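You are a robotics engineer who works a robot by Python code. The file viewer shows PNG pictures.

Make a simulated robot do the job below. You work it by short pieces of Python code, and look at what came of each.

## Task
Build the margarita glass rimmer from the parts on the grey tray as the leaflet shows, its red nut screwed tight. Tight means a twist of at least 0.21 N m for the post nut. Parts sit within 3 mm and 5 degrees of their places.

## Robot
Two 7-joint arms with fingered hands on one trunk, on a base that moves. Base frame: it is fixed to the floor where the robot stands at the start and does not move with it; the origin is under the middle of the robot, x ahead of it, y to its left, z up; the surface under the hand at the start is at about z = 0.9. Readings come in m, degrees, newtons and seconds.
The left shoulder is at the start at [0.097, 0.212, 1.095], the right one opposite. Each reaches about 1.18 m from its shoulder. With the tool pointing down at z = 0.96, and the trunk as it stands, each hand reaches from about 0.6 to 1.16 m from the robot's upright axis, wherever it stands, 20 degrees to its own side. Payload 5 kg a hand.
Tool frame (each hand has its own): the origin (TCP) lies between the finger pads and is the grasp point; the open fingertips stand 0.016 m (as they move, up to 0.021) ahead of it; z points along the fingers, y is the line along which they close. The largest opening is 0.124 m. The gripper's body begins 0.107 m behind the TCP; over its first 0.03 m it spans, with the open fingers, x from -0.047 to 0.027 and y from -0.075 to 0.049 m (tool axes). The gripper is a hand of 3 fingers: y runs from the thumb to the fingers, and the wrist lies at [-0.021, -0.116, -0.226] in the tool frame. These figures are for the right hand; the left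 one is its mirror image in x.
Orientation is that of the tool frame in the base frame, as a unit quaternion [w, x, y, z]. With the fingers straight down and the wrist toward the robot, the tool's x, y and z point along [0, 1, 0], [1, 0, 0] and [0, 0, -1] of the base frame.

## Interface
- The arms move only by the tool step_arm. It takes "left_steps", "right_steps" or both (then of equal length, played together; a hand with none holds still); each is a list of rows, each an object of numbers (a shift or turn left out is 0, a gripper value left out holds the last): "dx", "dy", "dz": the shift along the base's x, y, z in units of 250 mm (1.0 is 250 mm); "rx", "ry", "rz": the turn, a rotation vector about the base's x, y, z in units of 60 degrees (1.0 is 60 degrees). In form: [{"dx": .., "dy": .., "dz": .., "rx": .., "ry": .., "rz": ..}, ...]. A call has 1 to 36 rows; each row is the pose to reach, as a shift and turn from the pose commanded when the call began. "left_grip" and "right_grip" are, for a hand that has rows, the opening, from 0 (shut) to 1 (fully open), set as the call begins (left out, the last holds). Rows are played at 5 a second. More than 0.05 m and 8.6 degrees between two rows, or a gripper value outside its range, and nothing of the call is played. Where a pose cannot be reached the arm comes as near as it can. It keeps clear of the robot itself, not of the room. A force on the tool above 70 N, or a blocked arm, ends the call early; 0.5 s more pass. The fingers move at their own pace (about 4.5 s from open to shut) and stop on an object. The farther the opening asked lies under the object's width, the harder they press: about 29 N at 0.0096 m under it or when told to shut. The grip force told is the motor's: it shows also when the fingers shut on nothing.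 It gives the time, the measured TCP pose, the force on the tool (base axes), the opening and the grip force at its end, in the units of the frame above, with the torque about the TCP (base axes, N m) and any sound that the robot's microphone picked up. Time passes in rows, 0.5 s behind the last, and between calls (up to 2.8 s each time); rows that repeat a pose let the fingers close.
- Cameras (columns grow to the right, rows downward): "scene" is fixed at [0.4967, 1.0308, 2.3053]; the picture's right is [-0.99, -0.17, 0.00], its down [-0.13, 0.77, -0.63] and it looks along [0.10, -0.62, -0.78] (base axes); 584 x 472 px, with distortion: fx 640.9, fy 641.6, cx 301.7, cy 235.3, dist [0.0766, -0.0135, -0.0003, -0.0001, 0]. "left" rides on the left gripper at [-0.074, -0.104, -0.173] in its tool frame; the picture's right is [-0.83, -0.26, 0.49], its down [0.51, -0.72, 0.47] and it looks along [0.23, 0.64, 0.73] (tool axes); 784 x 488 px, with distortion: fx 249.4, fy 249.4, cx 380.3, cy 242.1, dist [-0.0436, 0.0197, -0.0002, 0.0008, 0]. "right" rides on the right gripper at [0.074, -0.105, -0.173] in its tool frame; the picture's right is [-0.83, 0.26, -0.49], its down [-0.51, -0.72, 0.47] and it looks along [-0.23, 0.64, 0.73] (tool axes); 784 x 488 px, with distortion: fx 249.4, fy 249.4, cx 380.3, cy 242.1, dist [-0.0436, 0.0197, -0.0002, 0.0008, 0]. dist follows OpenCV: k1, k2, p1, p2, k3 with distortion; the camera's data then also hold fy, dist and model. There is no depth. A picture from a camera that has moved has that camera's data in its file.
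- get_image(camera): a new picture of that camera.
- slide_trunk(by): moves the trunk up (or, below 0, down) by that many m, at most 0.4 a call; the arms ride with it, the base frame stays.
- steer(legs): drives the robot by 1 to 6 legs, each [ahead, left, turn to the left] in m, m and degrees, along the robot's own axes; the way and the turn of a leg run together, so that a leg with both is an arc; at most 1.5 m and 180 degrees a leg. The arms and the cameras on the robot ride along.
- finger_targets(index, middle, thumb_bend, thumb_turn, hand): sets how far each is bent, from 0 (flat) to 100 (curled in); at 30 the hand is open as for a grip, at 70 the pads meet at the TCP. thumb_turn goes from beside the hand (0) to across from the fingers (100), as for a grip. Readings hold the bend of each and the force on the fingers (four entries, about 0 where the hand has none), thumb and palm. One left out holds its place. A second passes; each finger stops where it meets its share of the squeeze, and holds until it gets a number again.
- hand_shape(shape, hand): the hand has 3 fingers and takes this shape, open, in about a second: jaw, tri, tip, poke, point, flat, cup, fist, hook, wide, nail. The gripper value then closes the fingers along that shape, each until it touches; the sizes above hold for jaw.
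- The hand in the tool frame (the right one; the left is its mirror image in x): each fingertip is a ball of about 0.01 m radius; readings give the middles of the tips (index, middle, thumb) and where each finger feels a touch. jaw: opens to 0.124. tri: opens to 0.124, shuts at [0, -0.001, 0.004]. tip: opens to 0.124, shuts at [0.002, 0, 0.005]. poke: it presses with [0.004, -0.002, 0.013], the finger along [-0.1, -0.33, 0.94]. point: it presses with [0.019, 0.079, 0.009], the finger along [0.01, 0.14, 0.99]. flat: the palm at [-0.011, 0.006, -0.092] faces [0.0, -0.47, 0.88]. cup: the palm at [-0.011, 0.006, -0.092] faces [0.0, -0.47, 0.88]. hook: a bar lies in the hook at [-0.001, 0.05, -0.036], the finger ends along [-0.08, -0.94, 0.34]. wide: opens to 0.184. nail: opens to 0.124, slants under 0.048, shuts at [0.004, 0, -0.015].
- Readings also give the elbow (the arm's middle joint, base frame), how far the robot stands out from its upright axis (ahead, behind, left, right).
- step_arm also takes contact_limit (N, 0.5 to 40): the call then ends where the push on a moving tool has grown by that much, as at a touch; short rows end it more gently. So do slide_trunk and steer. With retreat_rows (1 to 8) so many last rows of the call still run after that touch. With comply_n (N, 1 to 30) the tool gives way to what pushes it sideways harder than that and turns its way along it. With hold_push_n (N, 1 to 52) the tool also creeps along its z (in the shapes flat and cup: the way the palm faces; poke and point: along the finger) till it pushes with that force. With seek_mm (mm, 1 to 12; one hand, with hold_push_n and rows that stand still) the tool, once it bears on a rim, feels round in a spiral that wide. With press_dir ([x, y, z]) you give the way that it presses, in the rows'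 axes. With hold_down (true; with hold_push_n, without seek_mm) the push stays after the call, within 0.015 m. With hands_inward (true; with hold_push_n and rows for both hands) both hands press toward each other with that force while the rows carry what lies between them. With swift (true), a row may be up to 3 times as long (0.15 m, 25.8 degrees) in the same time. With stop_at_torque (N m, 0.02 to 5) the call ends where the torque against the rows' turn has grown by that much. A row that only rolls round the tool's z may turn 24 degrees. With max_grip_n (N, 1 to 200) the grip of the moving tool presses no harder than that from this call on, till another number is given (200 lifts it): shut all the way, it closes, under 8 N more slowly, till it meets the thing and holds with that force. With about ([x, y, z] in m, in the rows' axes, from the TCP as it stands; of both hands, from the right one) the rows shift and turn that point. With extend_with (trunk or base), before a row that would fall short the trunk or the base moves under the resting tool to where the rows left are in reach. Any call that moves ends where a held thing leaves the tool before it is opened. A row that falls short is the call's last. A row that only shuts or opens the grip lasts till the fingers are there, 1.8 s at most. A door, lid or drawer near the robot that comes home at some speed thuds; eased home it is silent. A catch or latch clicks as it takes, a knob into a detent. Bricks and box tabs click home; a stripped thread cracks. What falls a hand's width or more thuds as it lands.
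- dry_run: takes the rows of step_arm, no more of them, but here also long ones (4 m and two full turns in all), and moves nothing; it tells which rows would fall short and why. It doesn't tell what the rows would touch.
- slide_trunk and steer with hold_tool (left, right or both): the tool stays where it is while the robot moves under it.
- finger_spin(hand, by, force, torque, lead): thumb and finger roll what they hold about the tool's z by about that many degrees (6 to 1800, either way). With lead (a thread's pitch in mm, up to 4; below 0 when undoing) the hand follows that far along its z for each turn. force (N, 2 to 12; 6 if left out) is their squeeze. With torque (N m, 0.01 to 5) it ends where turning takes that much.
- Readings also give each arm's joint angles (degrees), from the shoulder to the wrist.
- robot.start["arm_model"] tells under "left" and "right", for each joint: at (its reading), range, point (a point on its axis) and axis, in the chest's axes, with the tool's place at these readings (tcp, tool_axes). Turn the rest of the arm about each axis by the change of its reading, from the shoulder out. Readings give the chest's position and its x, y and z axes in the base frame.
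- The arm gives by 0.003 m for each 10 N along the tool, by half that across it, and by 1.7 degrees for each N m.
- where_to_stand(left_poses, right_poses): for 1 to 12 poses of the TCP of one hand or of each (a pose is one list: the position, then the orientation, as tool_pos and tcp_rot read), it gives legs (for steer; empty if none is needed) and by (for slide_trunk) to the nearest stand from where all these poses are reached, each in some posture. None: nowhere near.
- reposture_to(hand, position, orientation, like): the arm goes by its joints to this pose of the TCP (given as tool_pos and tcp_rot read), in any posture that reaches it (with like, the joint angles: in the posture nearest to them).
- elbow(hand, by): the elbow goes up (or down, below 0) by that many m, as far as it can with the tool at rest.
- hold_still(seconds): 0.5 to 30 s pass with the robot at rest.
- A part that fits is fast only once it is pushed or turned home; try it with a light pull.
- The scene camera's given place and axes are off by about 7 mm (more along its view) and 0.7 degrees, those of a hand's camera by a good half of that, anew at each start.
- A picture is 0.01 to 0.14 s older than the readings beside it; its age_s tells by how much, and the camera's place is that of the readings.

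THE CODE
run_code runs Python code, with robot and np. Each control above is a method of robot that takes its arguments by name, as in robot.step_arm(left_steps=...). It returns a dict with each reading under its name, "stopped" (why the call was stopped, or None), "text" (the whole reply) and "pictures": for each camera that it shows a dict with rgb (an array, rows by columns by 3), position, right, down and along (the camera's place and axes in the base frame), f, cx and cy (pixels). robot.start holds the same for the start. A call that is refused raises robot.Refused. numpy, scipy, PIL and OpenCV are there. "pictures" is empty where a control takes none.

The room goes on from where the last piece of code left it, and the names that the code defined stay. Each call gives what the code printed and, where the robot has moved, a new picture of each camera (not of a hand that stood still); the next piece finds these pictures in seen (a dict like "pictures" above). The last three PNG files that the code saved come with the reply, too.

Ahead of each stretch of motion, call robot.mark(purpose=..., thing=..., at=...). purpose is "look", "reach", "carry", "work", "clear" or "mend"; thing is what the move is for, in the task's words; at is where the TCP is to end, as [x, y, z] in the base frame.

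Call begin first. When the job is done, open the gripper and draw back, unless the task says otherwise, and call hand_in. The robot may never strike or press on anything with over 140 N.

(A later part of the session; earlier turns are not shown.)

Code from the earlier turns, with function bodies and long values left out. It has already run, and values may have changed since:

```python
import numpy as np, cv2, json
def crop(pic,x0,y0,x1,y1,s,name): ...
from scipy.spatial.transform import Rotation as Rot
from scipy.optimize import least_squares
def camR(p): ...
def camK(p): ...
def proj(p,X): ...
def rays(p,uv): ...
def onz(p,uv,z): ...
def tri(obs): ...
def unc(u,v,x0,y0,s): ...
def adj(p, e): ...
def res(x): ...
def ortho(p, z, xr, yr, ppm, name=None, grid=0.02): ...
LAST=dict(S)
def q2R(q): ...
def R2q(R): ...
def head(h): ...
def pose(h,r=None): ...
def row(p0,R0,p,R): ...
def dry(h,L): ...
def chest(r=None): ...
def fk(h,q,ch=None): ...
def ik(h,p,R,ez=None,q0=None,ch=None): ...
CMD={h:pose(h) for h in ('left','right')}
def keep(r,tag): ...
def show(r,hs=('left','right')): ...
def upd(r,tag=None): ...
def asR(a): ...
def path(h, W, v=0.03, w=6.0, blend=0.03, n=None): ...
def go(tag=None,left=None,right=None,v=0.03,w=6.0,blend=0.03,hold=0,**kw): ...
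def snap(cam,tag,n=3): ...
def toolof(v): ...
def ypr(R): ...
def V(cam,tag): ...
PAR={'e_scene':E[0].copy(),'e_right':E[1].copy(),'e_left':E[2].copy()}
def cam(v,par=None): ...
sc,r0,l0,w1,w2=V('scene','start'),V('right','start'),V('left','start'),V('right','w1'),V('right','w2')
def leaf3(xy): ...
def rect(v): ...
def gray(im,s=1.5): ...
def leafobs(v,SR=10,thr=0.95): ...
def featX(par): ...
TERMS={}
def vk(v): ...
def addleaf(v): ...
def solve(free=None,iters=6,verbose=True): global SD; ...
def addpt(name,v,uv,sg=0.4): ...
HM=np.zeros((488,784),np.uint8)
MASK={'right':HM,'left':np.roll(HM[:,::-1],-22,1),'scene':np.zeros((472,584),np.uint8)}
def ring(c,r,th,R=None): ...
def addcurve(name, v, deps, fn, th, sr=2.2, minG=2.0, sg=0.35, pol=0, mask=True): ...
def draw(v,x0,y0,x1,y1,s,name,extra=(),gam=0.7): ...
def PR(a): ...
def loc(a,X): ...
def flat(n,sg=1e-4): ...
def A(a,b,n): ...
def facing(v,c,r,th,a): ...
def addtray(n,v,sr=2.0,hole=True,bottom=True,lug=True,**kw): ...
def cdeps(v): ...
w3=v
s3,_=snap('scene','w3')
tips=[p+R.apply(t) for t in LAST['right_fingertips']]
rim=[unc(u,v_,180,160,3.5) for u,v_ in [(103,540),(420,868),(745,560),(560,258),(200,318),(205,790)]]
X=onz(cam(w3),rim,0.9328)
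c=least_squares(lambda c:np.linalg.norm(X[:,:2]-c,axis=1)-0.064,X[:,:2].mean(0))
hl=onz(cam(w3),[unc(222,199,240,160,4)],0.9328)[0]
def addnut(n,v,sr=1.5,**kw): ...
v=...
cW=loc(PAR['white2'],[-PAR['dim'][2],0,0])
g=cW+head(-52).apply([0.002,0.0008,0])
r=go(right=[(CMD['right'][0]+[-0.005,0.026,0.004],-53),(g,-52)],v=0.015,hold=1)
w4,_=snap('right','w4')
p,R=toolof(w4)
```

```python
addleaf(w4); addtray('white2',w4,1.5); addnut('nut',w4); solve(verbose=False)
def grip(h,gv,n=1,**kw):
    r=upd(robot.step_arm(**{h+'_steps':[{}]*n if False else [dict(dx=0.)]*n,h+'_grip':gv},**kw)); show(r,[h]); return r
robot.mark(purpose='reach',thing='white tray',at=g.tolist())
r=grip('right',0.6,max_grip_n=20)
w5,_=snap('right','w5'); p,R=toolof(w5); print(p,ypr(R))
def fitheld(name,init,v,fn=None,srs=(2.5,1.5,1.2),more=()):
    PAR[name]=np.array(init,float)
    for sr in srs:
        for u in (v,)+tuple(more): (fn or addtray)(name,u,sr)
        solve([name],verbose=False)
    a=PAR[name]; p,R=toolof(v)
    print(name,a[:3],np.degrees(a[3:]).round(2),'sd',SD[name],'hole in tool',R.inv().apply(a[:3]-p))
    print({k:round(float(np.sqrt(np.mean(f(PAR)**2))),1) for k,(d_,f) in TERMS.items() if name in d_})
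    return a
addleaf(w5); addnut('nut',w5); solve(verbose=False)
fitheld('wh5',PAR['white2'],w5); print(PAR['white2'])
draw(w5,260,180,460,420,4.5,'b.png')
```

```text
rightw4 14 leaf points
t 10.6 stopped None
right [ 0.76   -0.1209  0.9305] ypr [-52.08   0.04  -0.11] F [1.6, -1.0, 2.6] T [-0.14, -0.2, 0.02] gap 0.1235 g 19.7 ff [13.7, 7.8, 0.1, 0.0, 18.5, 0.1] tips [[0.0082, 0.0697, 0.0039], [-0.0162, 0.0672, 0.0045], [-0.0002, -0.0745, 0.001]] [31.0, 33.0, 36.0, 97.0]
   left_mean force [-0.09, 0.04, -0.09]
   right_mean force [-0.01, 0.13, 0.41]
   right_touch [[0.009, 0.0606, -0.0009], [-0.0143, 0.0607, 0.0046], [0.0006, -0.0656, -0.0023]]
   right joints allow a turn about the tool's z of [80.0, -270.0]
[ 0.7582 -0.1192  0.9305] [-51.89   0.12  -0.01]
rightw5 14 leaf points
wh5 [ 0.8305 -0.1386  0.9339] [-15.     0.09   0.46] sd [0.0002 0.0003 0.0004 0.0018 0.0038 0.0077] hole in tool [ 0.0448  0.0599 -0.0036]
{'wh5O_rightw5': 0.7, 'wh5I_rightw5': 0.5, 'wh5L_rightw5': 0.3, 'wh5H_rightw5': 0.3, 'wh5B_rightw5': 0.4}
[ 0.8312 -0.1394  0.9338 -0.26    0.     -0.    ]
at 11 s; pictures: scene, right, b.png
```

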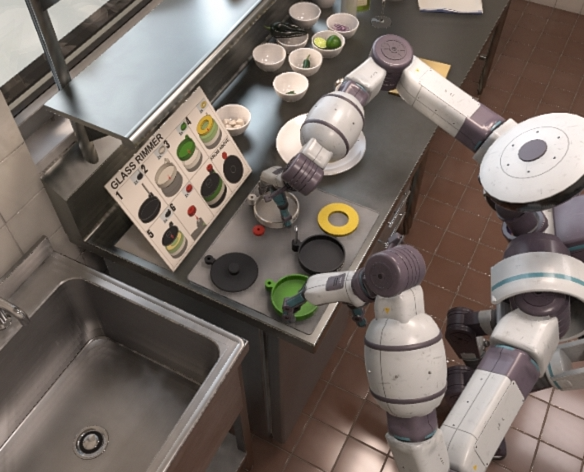

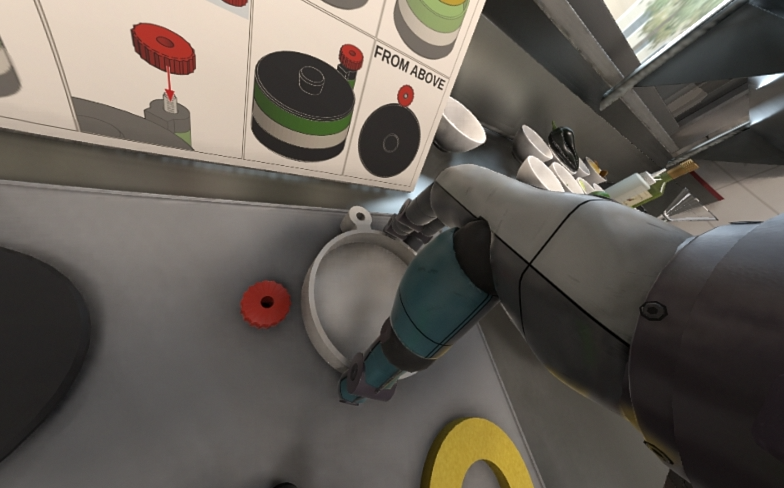

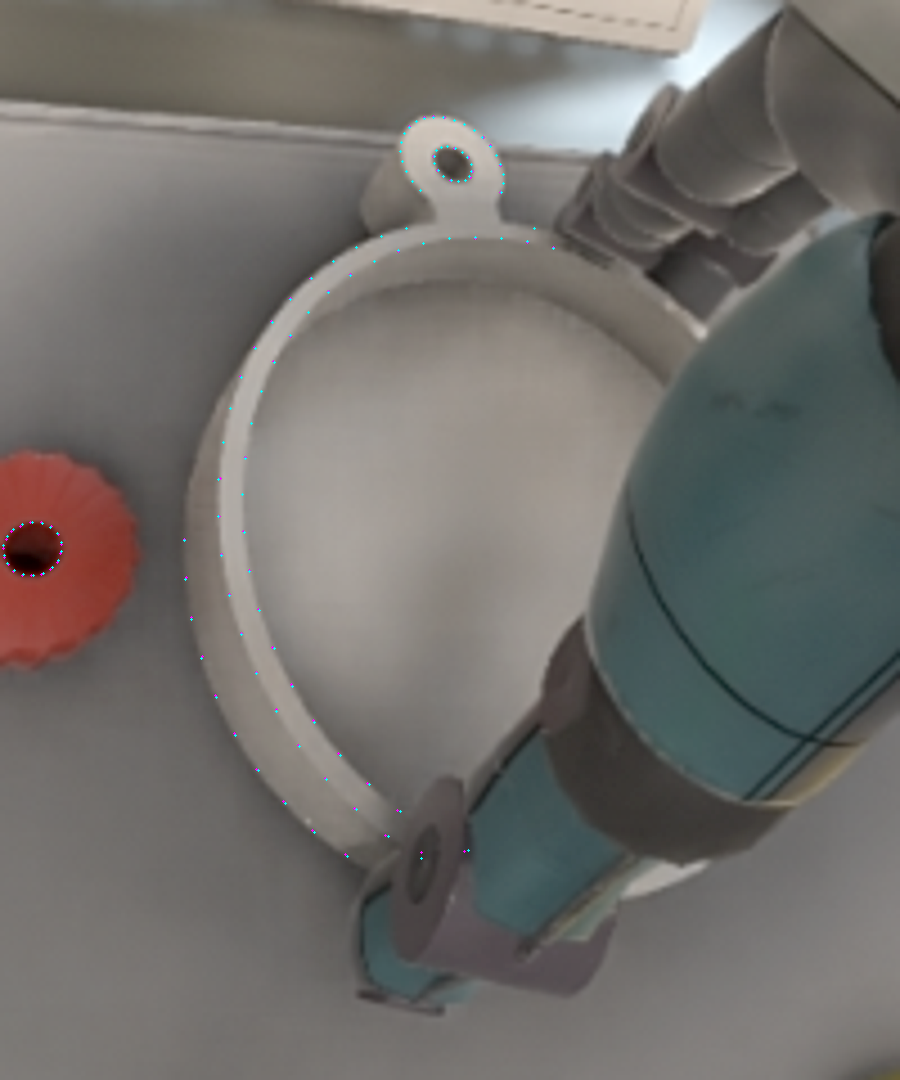

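```python
HM2=HM.copy(); cv2.fillPoly(HM2,[np.array([(440,225),(412,250),(396,280),(388,315),(378,325),(376,338),(362,352),(348,355),(344,370),(336,378),(336,405),(400,405),(450,300)],np.int32),np.array([(380,232),(386,212),(410,195),(420,255)],np.int32)],1)
MASK['right']=HM2; MASK['left']=np.roll(HM2[:,::-1],-22,1); MASK['left'][:,-30:]=0
def intool(name,v):
    a=PAR[name]; c=cam(v); c0=adj(v,PAR['e_'+v['cam']]); p,R=toolof(v)
    # take the view's own noise out: express in camera, then in the tool
    Rn=Rot.from_matrix(camR(c0).T@camR(c))
    return R.inv().apply(c0['position']+Rn.apply(a[:3]-c['position'])-p), R.inv()*Rn*PR(a)
def tool_for(T,hole,hd):
    R=Rot.from_euler('z',hd)*T[1].inv(); return np.array(hole)-R.apply(T[0]),R
T=intool('wh5',w5); post=PAR['p_post'].copy()
pt,Rt=tool_for(T,post+[0,0,0.022+0.008],PAR['base'][3]); print(pt,ypr(Rt))
hd=ypr(Rt)[0]; st=pt+head(hd).apply([-0.027,0.025,-0.006])
robot.mark(purpose='carry',thing='white tray',at=(pt-[0,0,0.076]).tolist())
r=go(right=[(np.r_[g[:2]+[-0.005,0.0],1.04],-52),(st,hd)],v=0.025,blend=0.04,hold=1)
w6,_=snap('right','w6'); p,R=toolof(w6); print(p,ypr(R)); l6,_=snap('left','w6')
crop(w6,260,170,460,410,4.5,'a.png'); crop(l6,450,0,784,300,3,'b.png')
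```

```text
[0.6068 0.0213 1.0263] [-54.25  -0.1    0.24]
t 14.1 stopped None
right [ 0.6008 -0.0159  1.0346] ypr [-54.     0.25  -0.04] F [-0.2, 0.4, -0.8] T [-0.02, 0.0, 0.03] gap 0.1142 g 11.9 ff [11.1, 6.9, 0.0, 0.0, 17.5, 0.0] tips [[0.0091, 0.0701, 0.0039], [-0.0162, 0.0672, 0.0045], [-0.0002, -0.0745, 0.001]] [30.0, 33.0, 35.0, 97.0]
   right_touch [[0.009, 0.0601, -0.0008], [-0.0132, 0.0604, 0.0056], [-0.0002, -0.0666, -0.0003]]
   right joints allow a turn about the tool's z of [40.0, -300.0]
[ 0.5998 -0.0149  1.0328] [-53.9    0.12  -0.19]
at 14 s; pictures: scene, right, a.png, b.png
```

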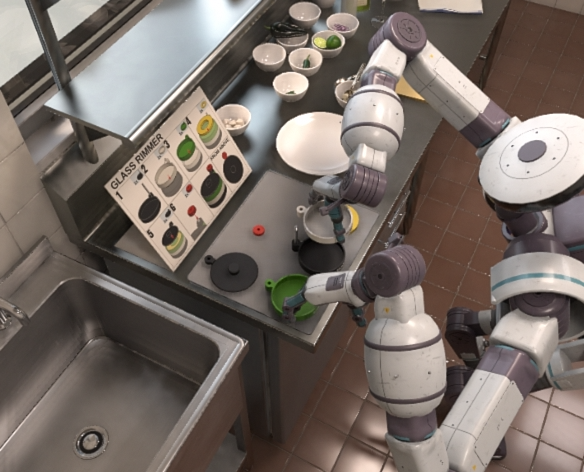

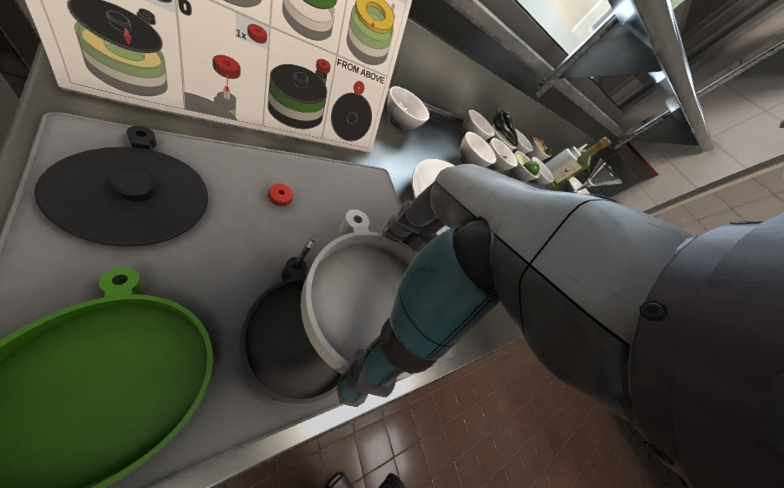

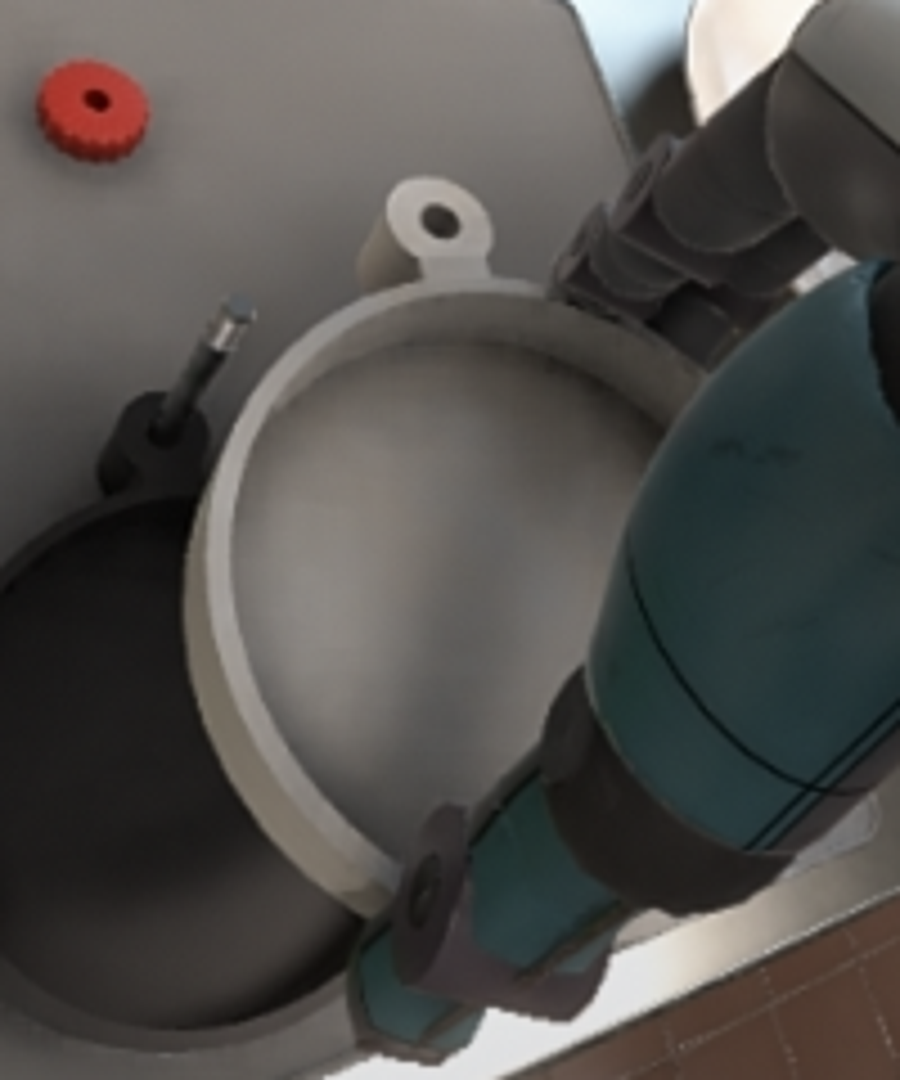

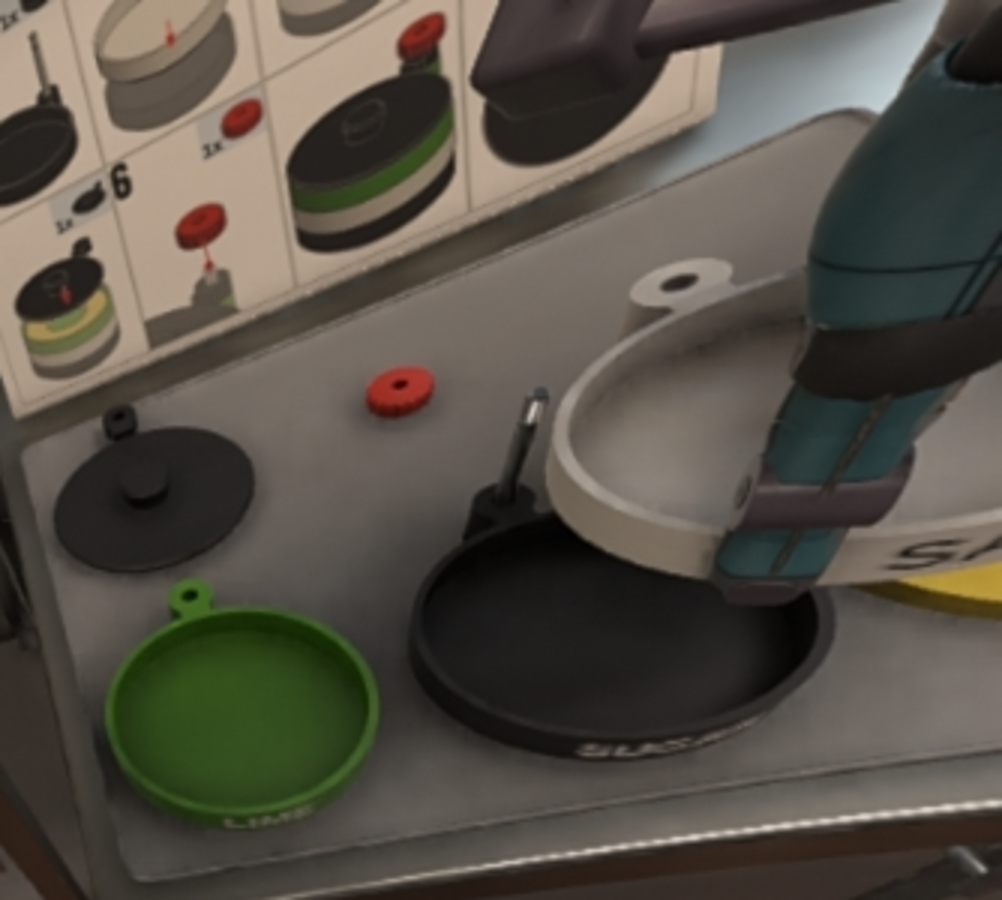

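```python
def hullmask(v,X,base=None,grow=4):
    M=(MASK[v['cam']] if base is None else base).copy(); U=proj(cam(v),X).round().astype(np.int32); m=np.zeros_like(M)
    cv2.fillConvexPoly(m,cv2.convexHull(U),1); return M|cv2.dilate(m,np.ones((2*grow+1,)*2))
def traypts(a): return loc(a,np.vstack([ring((-.078,0,z),.064,A(0,360,40)) for z in (0,-.022)]))
def fromtool(T,v):
    p,R=toolof(v); Q=R*T[1]; zz=Q.apply([0,0,1]); w=np.cross([0,0,1],zz); y=(Rot.from_rotvec(w).inv()*Q).as_euler('ZYX')[0]
    return np.r_[p+R.apply(T[0]),y,w[:2]]
a0=fromtool(T,w6)
ML=MASK['left'].copy(); cv2.fillPoly(ML,[np.array([unc(*u,450,0,3) for u in [(1002,0),(940,0),(800,230),(790,380),(730,480),(705,600),(830,610),(920,480),(1002,360)]],np.int32)],1)
w6['mask']=hullmask(w6,traypts(a0),grow=5); l6['mask']=hullmask(l6,traypts(a0),ML,grow=6)
PAR['pst']=np.array([0.004,0.0675])
def addpost(v,n='base',z0=0.012,sr=1.3,top=True):
    d=cam(v)['position']-PAR[n][:3]; a=np.arctan2(d[1],d[0])
    for sg_,nm in ((1,'postA'),(-1,'postB')):
        u=np.array([-np.sin(a),np.cos(a),0])*sg_
        addcurve(n+nm,v,[n,'pst'],lambda par,t,u=u:par[n][:3]+u*par['pst'][0]+np.outer(t,[0,0,1]),np.linspace(z0,0.05,12),sr)
for sr in (2,1.3):
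    for v in (w6,l6):
        addleaf(v); addtray('base',v,sr,hole=False); addtray('green',v,sr); addnut('nut',v); addpost(v)
    addpost(l0)
    addpt('p_post',w6,unc(238,309,260,170,4.5))
    TERMS['pr_postaxis']=(['p_post','base'],lambda par:(par['p_post'][:2]-par['base'][:2])/1e-4)
    solve(verbose=False)
for n in ('e_right','e_left','base','green','nut','p_post','pst','n_rightw6','n_leftw6'): print(n,PAR[n],SD[n])
w6['mask']=MASK['right']; l6['mask']=ML
a=fitheld('wh6',a0,w6,srs=(4,2.5,1.5,1.2)).copy()
a=fitheld('wh6',a,w6,srs=(2,1.5,1.2),more=[l6]).copy()
draw(w6,230,180,430,410,4.5,'a.png',extra=[ring(PAR['p_post'],0.004,A(0,360,12))]); draw(l6,570,60,784,270,4.5,'b.png',extra=[ring(PAR['p_post'],0.004,A(0,360,12))])
```

```text
rightw6 26 leaf points
leftw6 28 leaf points
rightw6 26 leaf points
leftw6 28 leaf points
e_right [ 0.0025  0.0002 -0.0018 -0.0031 -0.0036  0.0018] [0.0008 0.0007 0.001  0.0011 0.001  0.0013]
e_left [ 0.004  -0.0022 -0.0004 -0.0067  0.0045 -0.0031] [0.0009 0.0008 0.0012 0.0013 0.0013 0.0015]
base [ 0.6793 -0.0008  0.9332 -0.3034  0.     -0.    ] [0.0005 0.0005 0.0013 0.0016 0.0001 0.0001]
green [ 0.7244  0.142   0.9332 -0.305   0.      0.    ] [0.0006 0.0005 0.0013 0.0016 0.0001 0.0001]
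nut [ 0.7907 -0.0359  0.9214  0.016   0.0042] [ 0.0005  0.0004  0.0013 10.      0.    ]
p_post [ 0.6793 -0.0008  1.0009] [0.0005 0.0005 0.0013]
pst [0.0035 0.0675] [ 0.0001 10.    ]
n_rightw6 [ 0.0004 -0.0003  0.0003 -0.0008 -0.0017  0.0023] [0.0002 0.0002 0.0002 0.0007 0.0007 0.0007]
n_leftw6 [-0.      0.0001  0.0001 -0.0003  0.0004 -0.0002] [0.0002 0.0002 0.0002 0.001  0.0011 0.0011]
wh6 [ 0.672  -0.0365  1.0319] [-17.    -2.81   4.67] sd [0.0002 0.0003 0.0004 0.0018 0.0039 0.0079] hole in tool [0.0456 0.06   0.0006]
{'wh6O_rightw6': 0.4, 'wh6I_rightw6': 0.3, 'wh6L_rightw6': 0.3, 'wh6H_rightw6': 0.3, 'wh6B_rightw6': 0.3}
wh6 [ 0.6724 -0.0373  1.0308] [-17.09  -2.78   3.94] sd [0.0001 0.0001 0.0001 0.0012 0.0025 0.0022] hole in tool [0.0455 0.0609 0.0017]
{'wh6O_rightw6': 0.4, 'wh6I_rightw6': 0.4, 'wh6L_rightw6': 0.5, 'wh6H_rightw6': 0.5, 'wh6B_rightw6': 0.6, 'wh6O_leftw6': 0.6, 'wh6I_leftw6': 0.3, 'wh6L_leftw6': 0.4, 'wh6H_leftw6': 0.5, 'wh6B_leftw6': 0.7}
at 14 s; pictures: a.png, b.png
```

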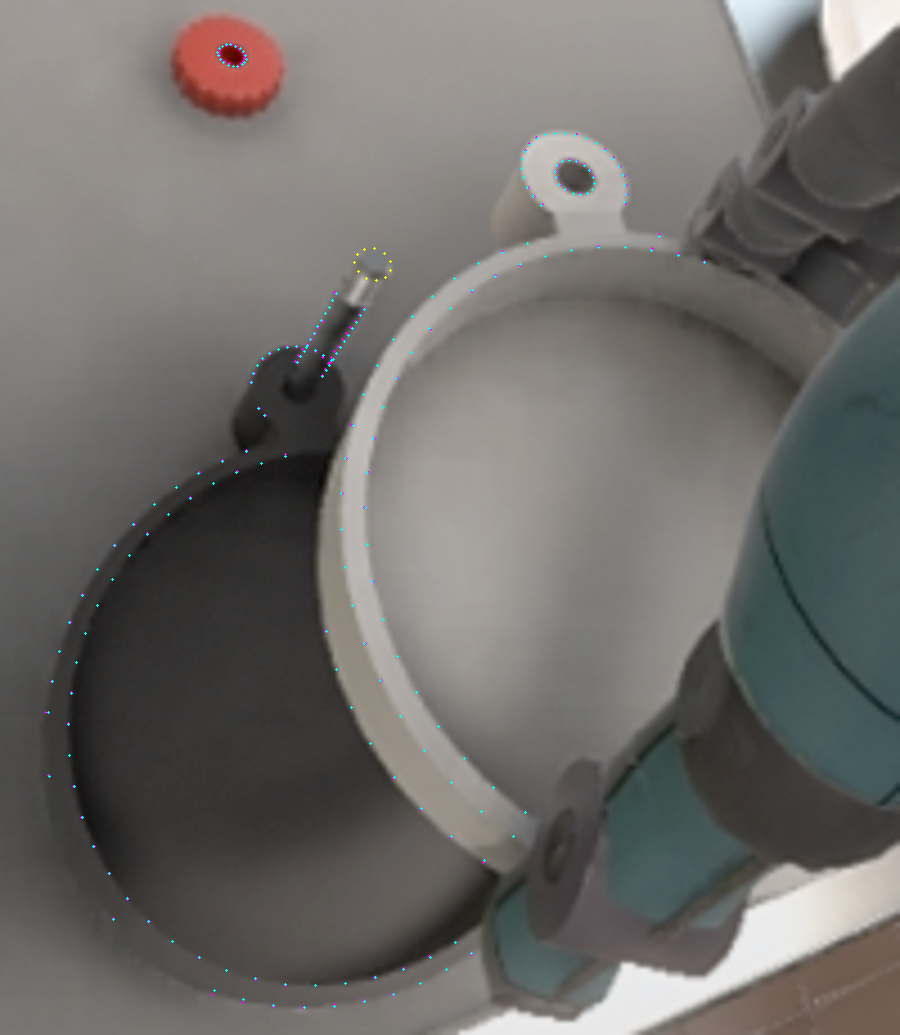

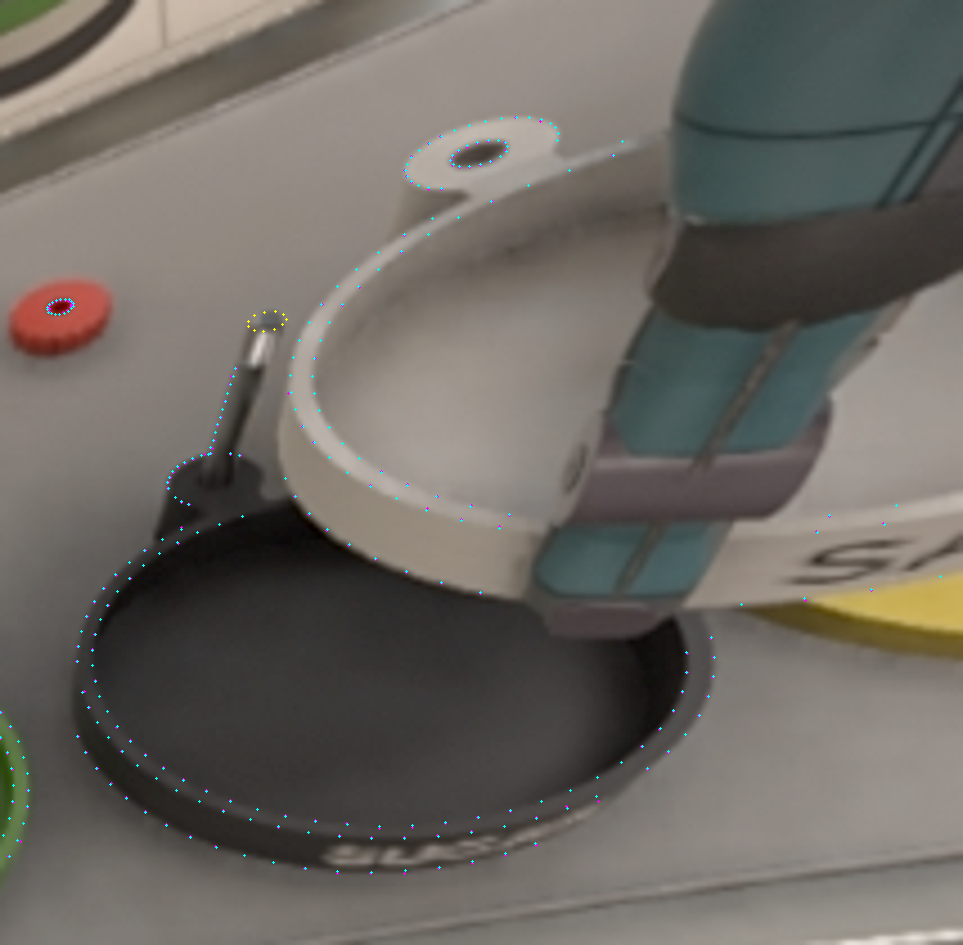

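```python
solve(verbose=False); print(PAR['wh6'],PAR['p_post'],PAR['e_right'],PAR['e_left'],PAR['n_rightw6'])
T=intool('wh6',w6); post=PAR['p_post'].copy()
pt,Rt=tool_for(T,post+[0,0,0.022+0.005],PAR['base'][3]); print(pt,ypr(Rt))
r=go(right=[(pt,Rt)],v=0.012,w=2,hold=1)
w7,_=snap('right','w7'); p,R=toolof(w7); print(p,ypr(R)); l7,_=snap('left','w7')
a0=fromtool(T,w7)
w7['mask']=hullmask(w7,traypts(a0),grow=5)
for sr in (2,1.3):
    addleaf(w7); addtray('base',w7,sr,hole=False); addtray('green',w7,sr); addnut('nut',w7); solve(verbose=False)
w7['mask']=MASK['right']
a=fitheld('wh7',a0,w7).copy(); print(a0,PAR['p_post'],PAR['n_rightw7'])
draw(w7,250,180,450,420,4.5,'a.png',extra=[ring(PAR['p_post'],0.004,A(0,360,12))]); draw(l7,450,0,784,300,3,'b.png',extra=[traypts(a),ring(a[:3],.012,A(0,360,20))])
```

```text
[ 0.6723 -0.037   1.031  -0.2981 -0.0484  0.0712] [ 0.6794 -0.0008  1.0008] [ 0.0024  0.0003 -0.0018 -0.003  -0.0036  0.0023] [ 0.0039 -0.0023 -0.0003 -0.0067  0.0045 -0.0028] [ 0.0003 -0.0001  0.0004 -0.0006 -0.0019  0.0026]
[0.6072 0.0216 1.0252] [-54.28   0.01   4.9 ]
t 16.0 stopped None
right [0.6081 0.0216 1.0263] ypr [-54.06   0.22   4.53] F [0.7, -0.4, -1.3] T [-0.02, -0.01, 0.0] gap 0.1138 g 11.6 ff [10.9, 7.3, 0.0, 0.1, 17.9, 0.0] tips [[0.0091, 0.0701, 0.0039], [-0.0162, 0.0672, 0.0045], [-0.0002, -0.0745, 0.001]] [30.0, 33.0, 35.0, 97.0]
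   right_touch [[0.0096, 0.0615, 0.0004], [-0.0128, 0.0599, 0.0052], [0.0004, -0.0641, -0.0001]]
   right joints allow a turn about the tool's z of [40.0, -310.0]
[0.6074 0.023  1.0256] [-54.02   0.2    4.72]
rightw7 35 leaf points
rightw7 34 leaf points
wh7 [0.6799 0.0003 1.0278] [-17.06   0.01   0.81] sd [0.0002 0.0003 0.0004 0.0018 0.0042 0.0093] hole in tool [0.0454 0.0609 0.0014]
{'wh7O_rightw7': 0.2, 'wh7I_rightw7': 0.3, 'wh7L_rightw7': 0.3, 'wh7H_rightw7': 0.3, 'wh7B_rightw7': 0.2}
[ 0.6797  0.001   1.0279 -0.2989  0.0007  0.0044] [ 0.6793 -0.0007  1.0009] [-0.0001  0.0002  0.0006  0.0008  0.0013 -0.0009]
at 16 s; pictures: scene, right, a.png, b.png
```

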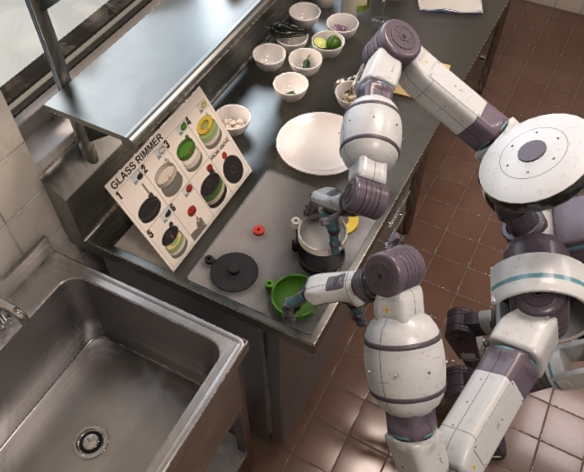

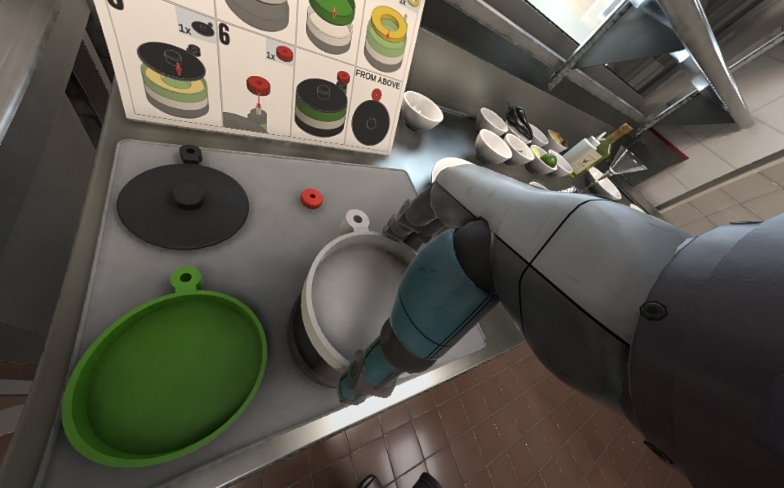

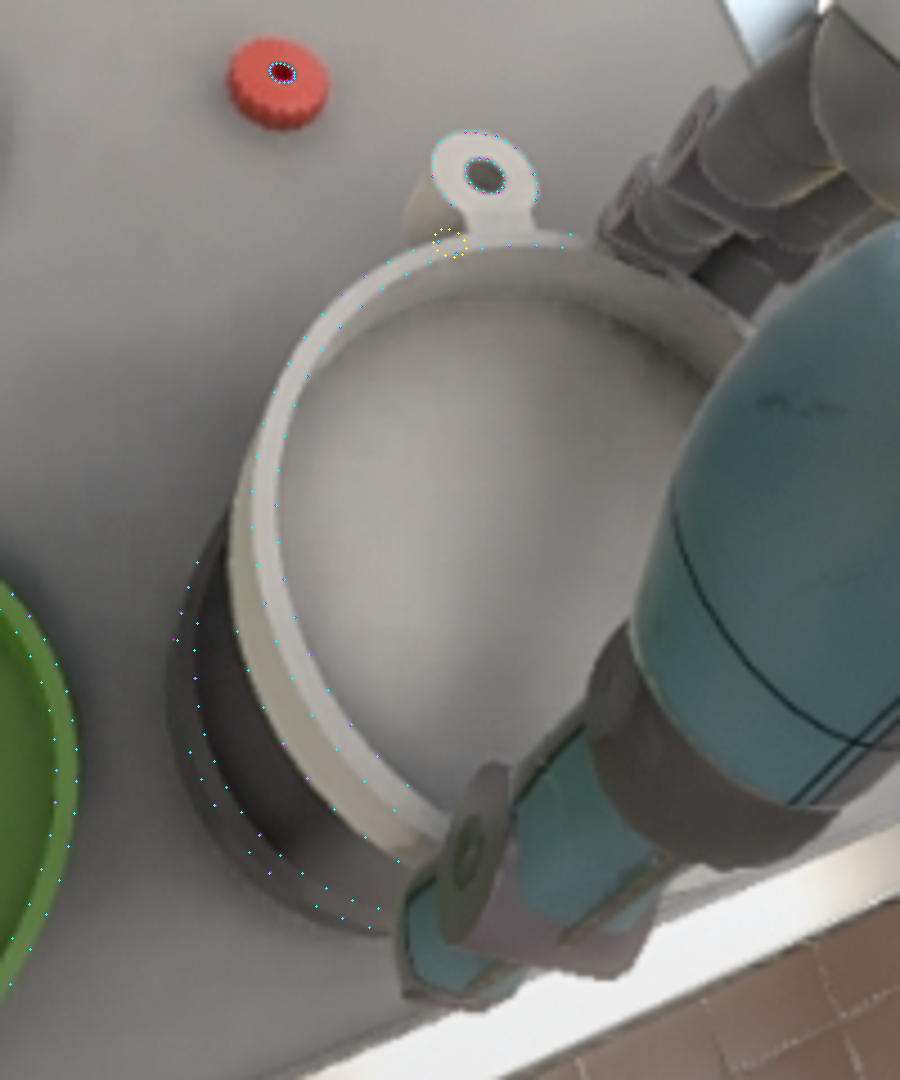

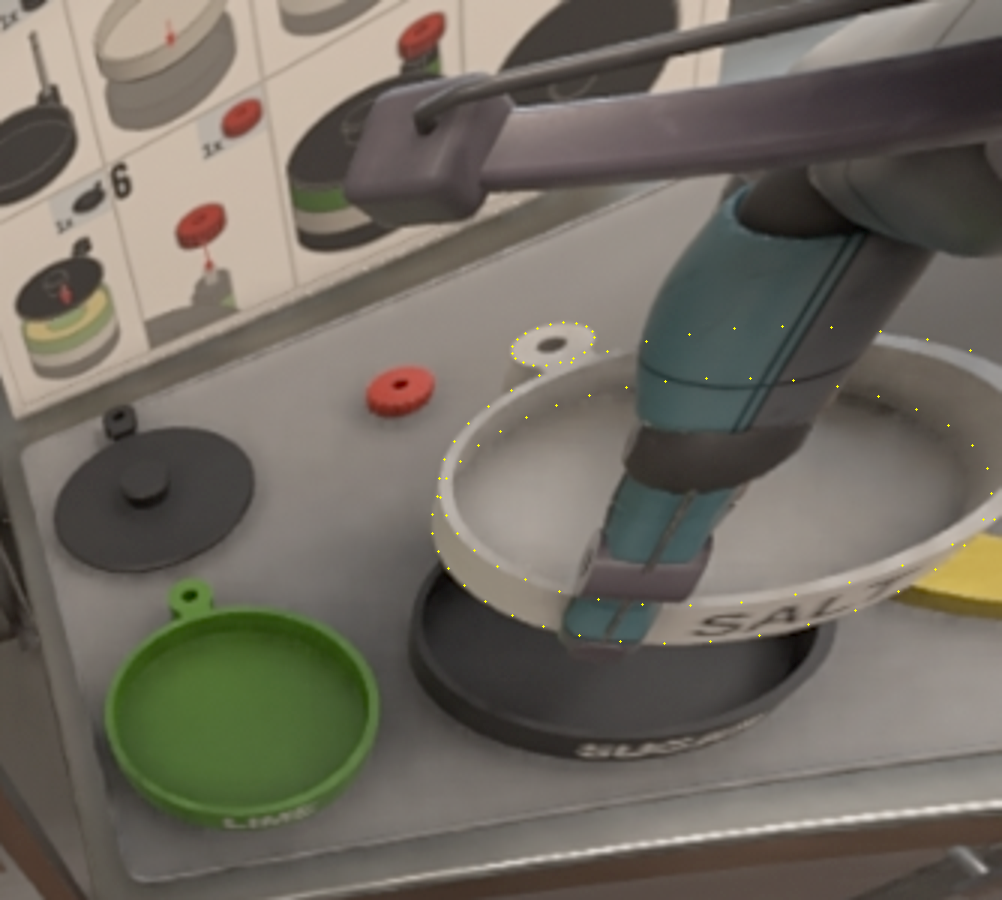

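```python
ML=MASK['left'].copy(); cv2.fillPoly(ML,[np.array([unc(*u,450,0,3) for u in [(1002,0),(720,180),(630,330),(615,470),(555,640),(660,660),(725,590),(750,500),(830,440),(950,270),(1002,260)]],np.int32)],1); l7['mask']=ML
addleaf(l7); addtray('green',l7,1.3); addnut('nut',l7); solve(verbose=False)
a=fitheld('wh7',a,w7,srs=(1.5,1.2),more=[l7]); solve(verbose=False); a=PAR['wh7'].copy()
bot=loc(a,[0,0,-0.022]); err=PAR['p_post']-bot; print(a,bot,err)
c0,R0=CMD['right']; d=np.r_[err[:2],0]
r=go(right=[(c0+d+[0,0,-0.002],R0),(c0+d+[0,0,-0.018],R0)],v=0.003,blend=0.001,contact_limit=3,hold=2)
w8,_=snap('right','w8'); p,R=toolof(w8); print(p,ypr(R),CMD['right'][0])
crop(w8,260,170,460,410,4.5,'a.png')
```

```text
leftw7 26 leaf points
wh7 [0.68   0.0001 1.0272] [-17.02  -0.06   0.4 ] sd [0.0001 0.0001 0.0001 0.0011 0.0015 0.0012] hole in tool [0.0453 0.0612 0.0019]
{'wh7O_rightw7': 0.4, 'wh7I_rightw7': 0.5, 'wh7L_rightw7': 0.4, 'wh7H_rightw7': 0.4, 'wh7B_rightw7': 0.3, 'wh7O_leftw7': 0.5, 'wh7I_leftw7': 0.3, 'wh7L_leftw7': 0.3, 'wh7H_leftw7': 0.6, 'wh7B_leftw7': 0.6}
[ 0.68    0.0003  1.0275 -0.2973 -0.0002  0.009 ] [0.6798 0.0002 1.0055] [-0.0004 -0.0009 -0.0045]
t 18.4 stopped None
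right [0.6081 0.0208 1.0086] ypr [-54.06   0.22   4.53] F [0.4, -0.5, -0.7] T [0.03, 0.01, -0.01] gap 0.1142 g 11.9 ff [10.8, 6.6, 0.0, 0.0, 17.3, 0.0] tips [[0.0091, 0.0701, 0.0039], [-0.0162, 0.0672, 0.0045], [-0.0002, -0.0745, 0.001]] [30.0, 33.0, 36.0, 97.0]
   left_mean force [0.17, 0.2, -0.16]
   right_mean force [0.49, 0.23, -1.81]
   right_touch [[0.0081, 0.0617, 0.0016], [-0.0127, 0.0602, 0.006], [-0.0006, -0.0658, -0.0008]]
   right joints allow a turn about the tool's z of [40.0, -310.0]
[0.6065 0.0233 1.0071] [-53.91   0.2    4.7 ] [0.6067 0.0207 1.0072]
at 18 s; pictures: scene, right, a.png
```

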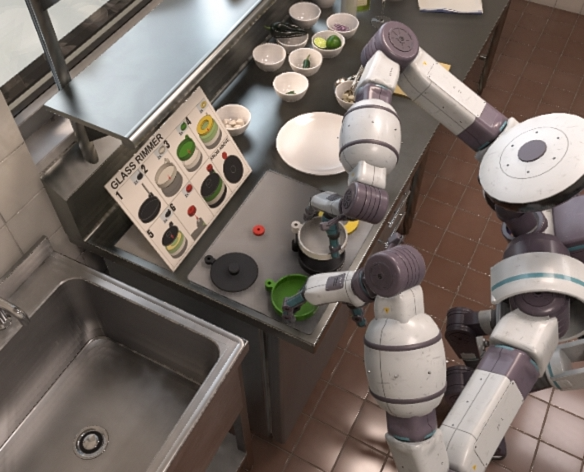

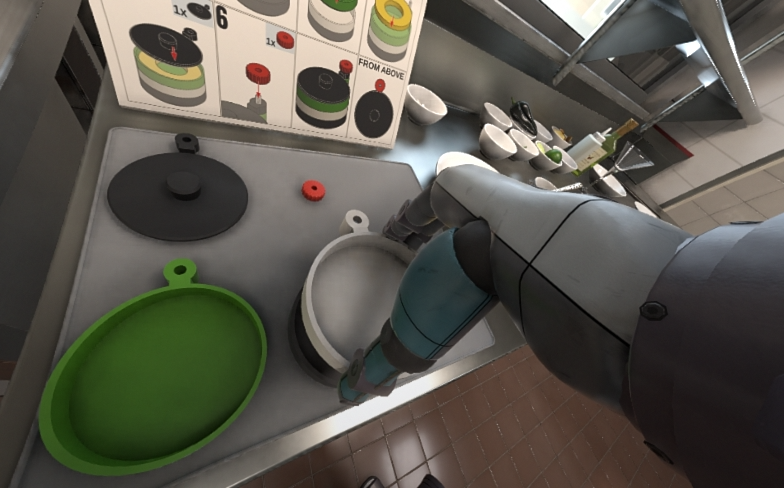

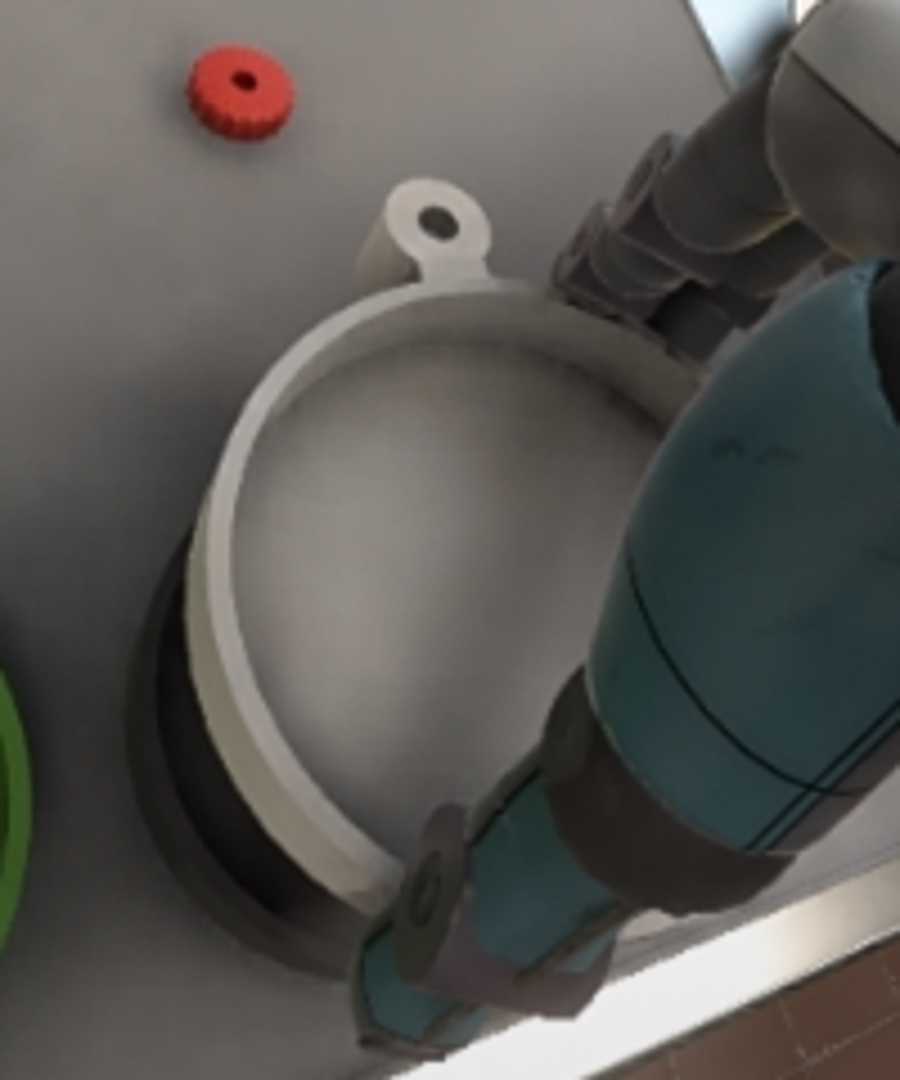

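```python
c0,R0=CMD['right']
r=go(right=[(c0+[-0.0003,0,-0.057],R0)],v=0.005,contact_limit=3,hold=1)
w9,_=snap('right','w9'); p,R=toolof(w9); print(p,ypr(R),CMD['right'][0]); l9,_=snap('left','w9')
crop(w9,260,170,460,410,4.5,'a.png'); crop(l9,450,0,784,300,3,'b.png')
```

```text
t 21.8 stopped stopped in row 14 (right hand): the force on the tool changed by as much as was asked; the commanded pose now lies on the row's line, as far along as the tool got
right [0.6081 0.0208 0.9559] ypr [-54.06   0.22   4.53] F [0.8, -0.5, -1.8] T [0.0, -0.01, -0.03] gap 0.1141 g 11.8 ff [10.6, 7.0, 0.0, 0.1, 17.3, 0.0] tips [[0.0091, 0.0701, 0.0039], [-0.0162, 0.0672, 0.0045], [-0.0002, -0.0745, 0.001]] [30.0, 33.0, 36.0, 97.0]
   right_touch [[0.0092, 0.0611, 0.0014], [-0.013, 0.0603, 0.0043], [0.0005, -0.0661, 0.0003]]
   right joints allow a turn about the tool's z of [30.0, -310.0]
   stopped in row 14 (right hand) the force on the tool changed by as much as was asked; the commanded pose now lies on the row's line, as far along as the tool got
[0.607  0.0225 0.9556] [-53.95   0.1    4.77] [0.6081 0.0208 0.9559]
at 22 s; pictures: scene, right, a.png, b.png
```

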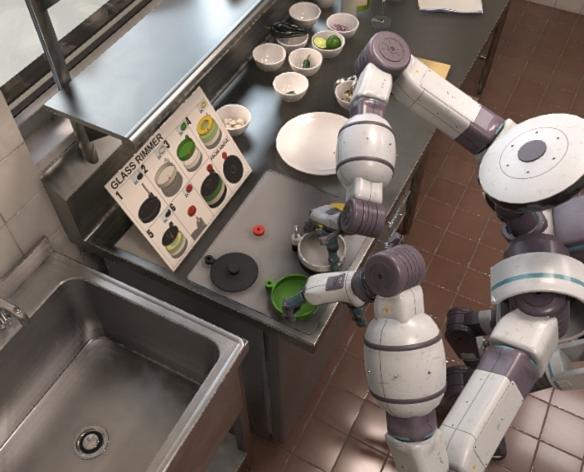

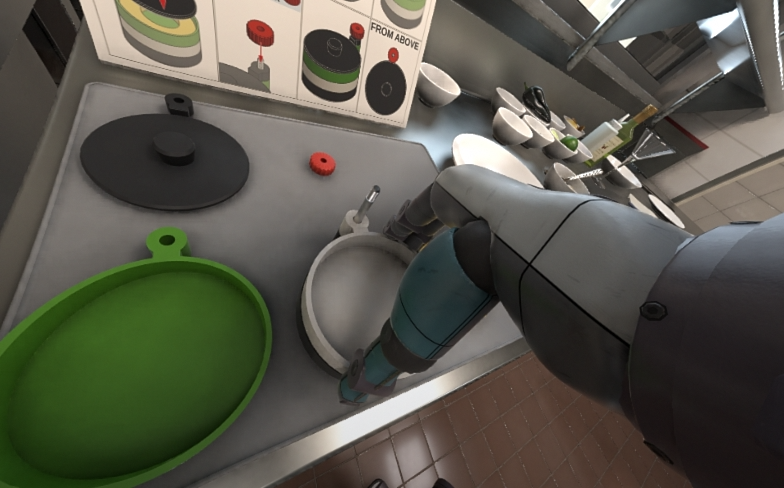

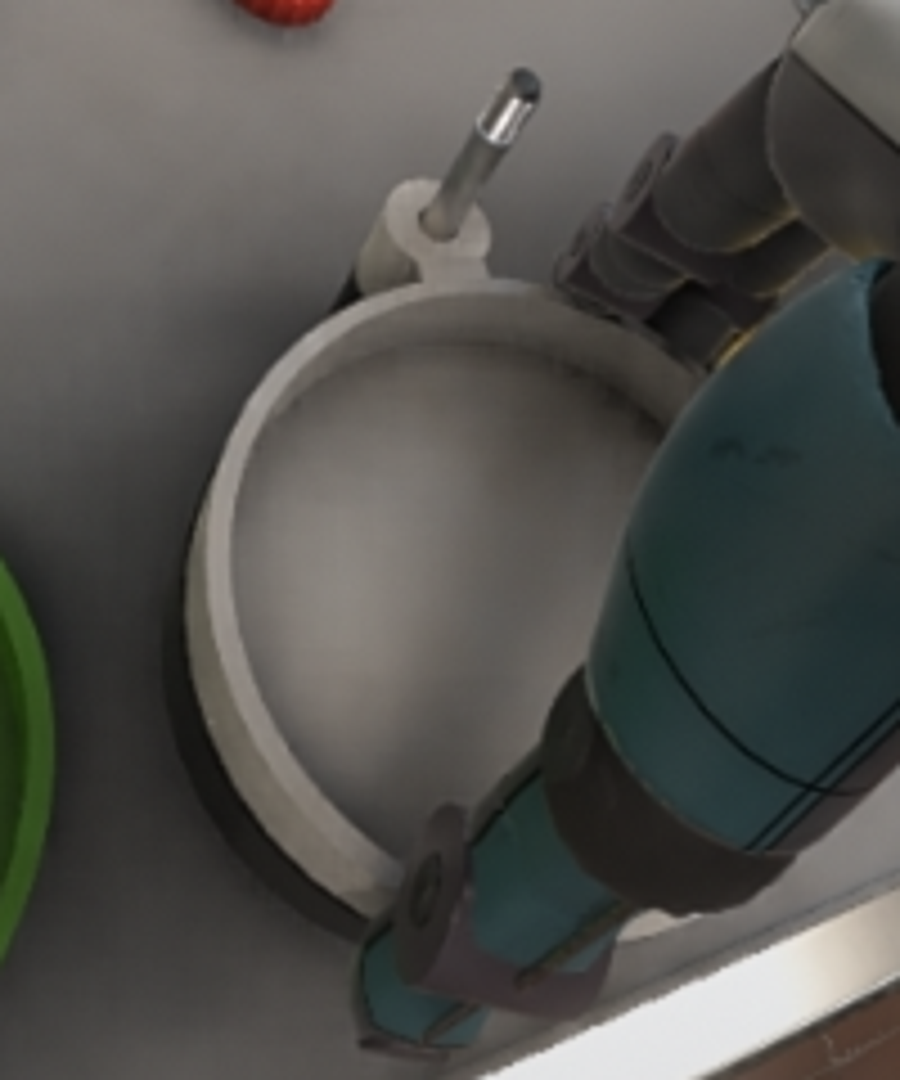

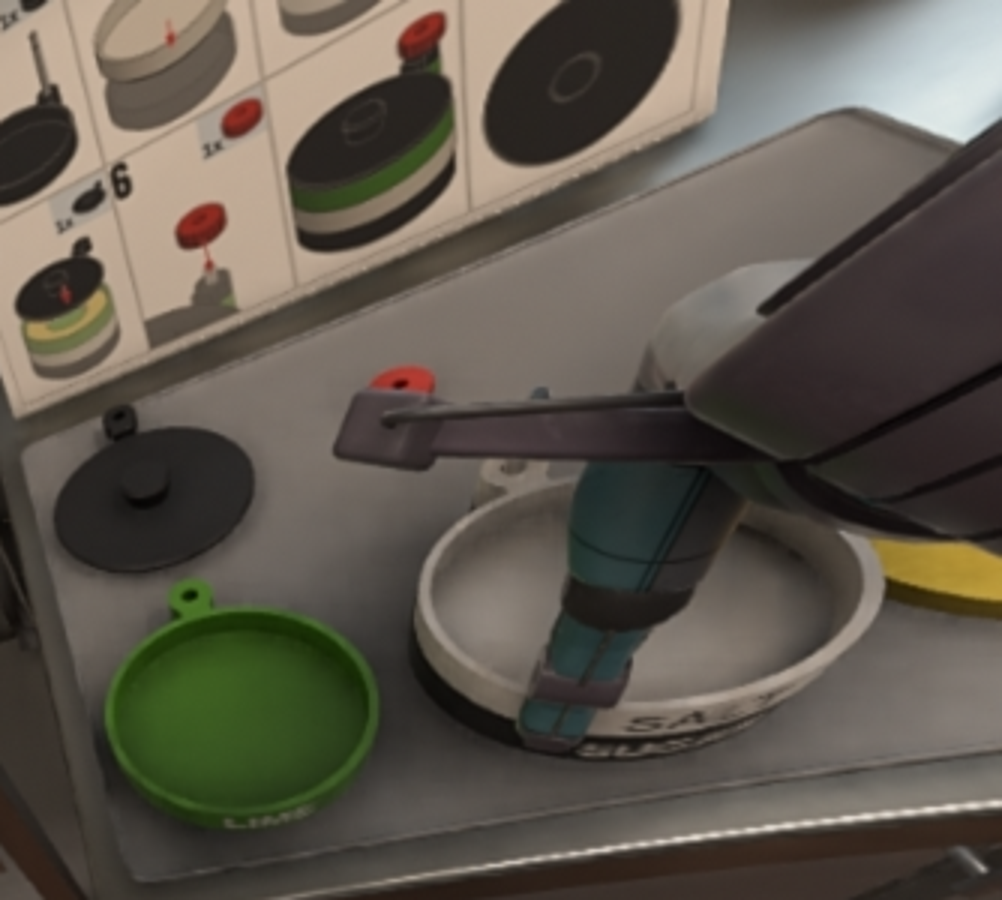

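```python
T=intool('wh7',w7); a0=fromtool(T,w9)
addleaf(w9); addtray('green',w9,2); addnut('nut',w9); addleaf(l9); addtray('green',l9,1.3); solve(verbose=False); addtray('green',w9,1.3); solve(verbose=False)
ML=MASK['left'].copy(); cv2.fillPoly(ML,[np.array([unc(*u,450,0,3) for u in [(1002,100),(330,380),(330,475),(570,475),(555,600),(510,750),(590,755),(640,700),(660,640),(750,530),(1002,560)]],np.int32)],1); l9['mask']=ML
a=fitheld('wh9',a0,w9,srs=(2,1.5,1.2),more=[l9]); print(PAR['base'],loc(a,[-.078,0,0])-loc(PAR['base'],[-.078,0,0]))
draw(w9,260,170,460,410,4.5,'a.png',extra=[traypts(PAR['base']),ring(PAR['p_post'],.0035,A(0,360,12))])
draw(w9,70,80,270,220,6,'b.png',gam=0.5)
```

```text
rightw9 17 leaf points
leftw9 28 leaf points
wh9 [0.6792 0.0002 0.9569] [-16.71  -0.67   0.96] sd [0.0001 0.0001 0.0002 0.0014 0.0023 0.0017] hole in tool [0.0452 0.0606 0.0024]
{'wh9O_rightw9': 0.6, 'wh9I_rightw9': 0.4, 'wh9L_rightw9': 0.8, 'wh9H_rightw9': 1.3, 'wh9B_rightw9': 0.3, 'wh9O_leftw9': 0.5, 'wh9I_leftw9': 0.4, 'wh9L_leftw9': 0.4, 'wh9B_leftw9': 0.5}
[ 0.6794 -0.0005  0.9333 -0.3044  0.     -0.    ] [-0.0004 -0.0003  0.0246]
at 22 s; pictures: a.png, b.png
```

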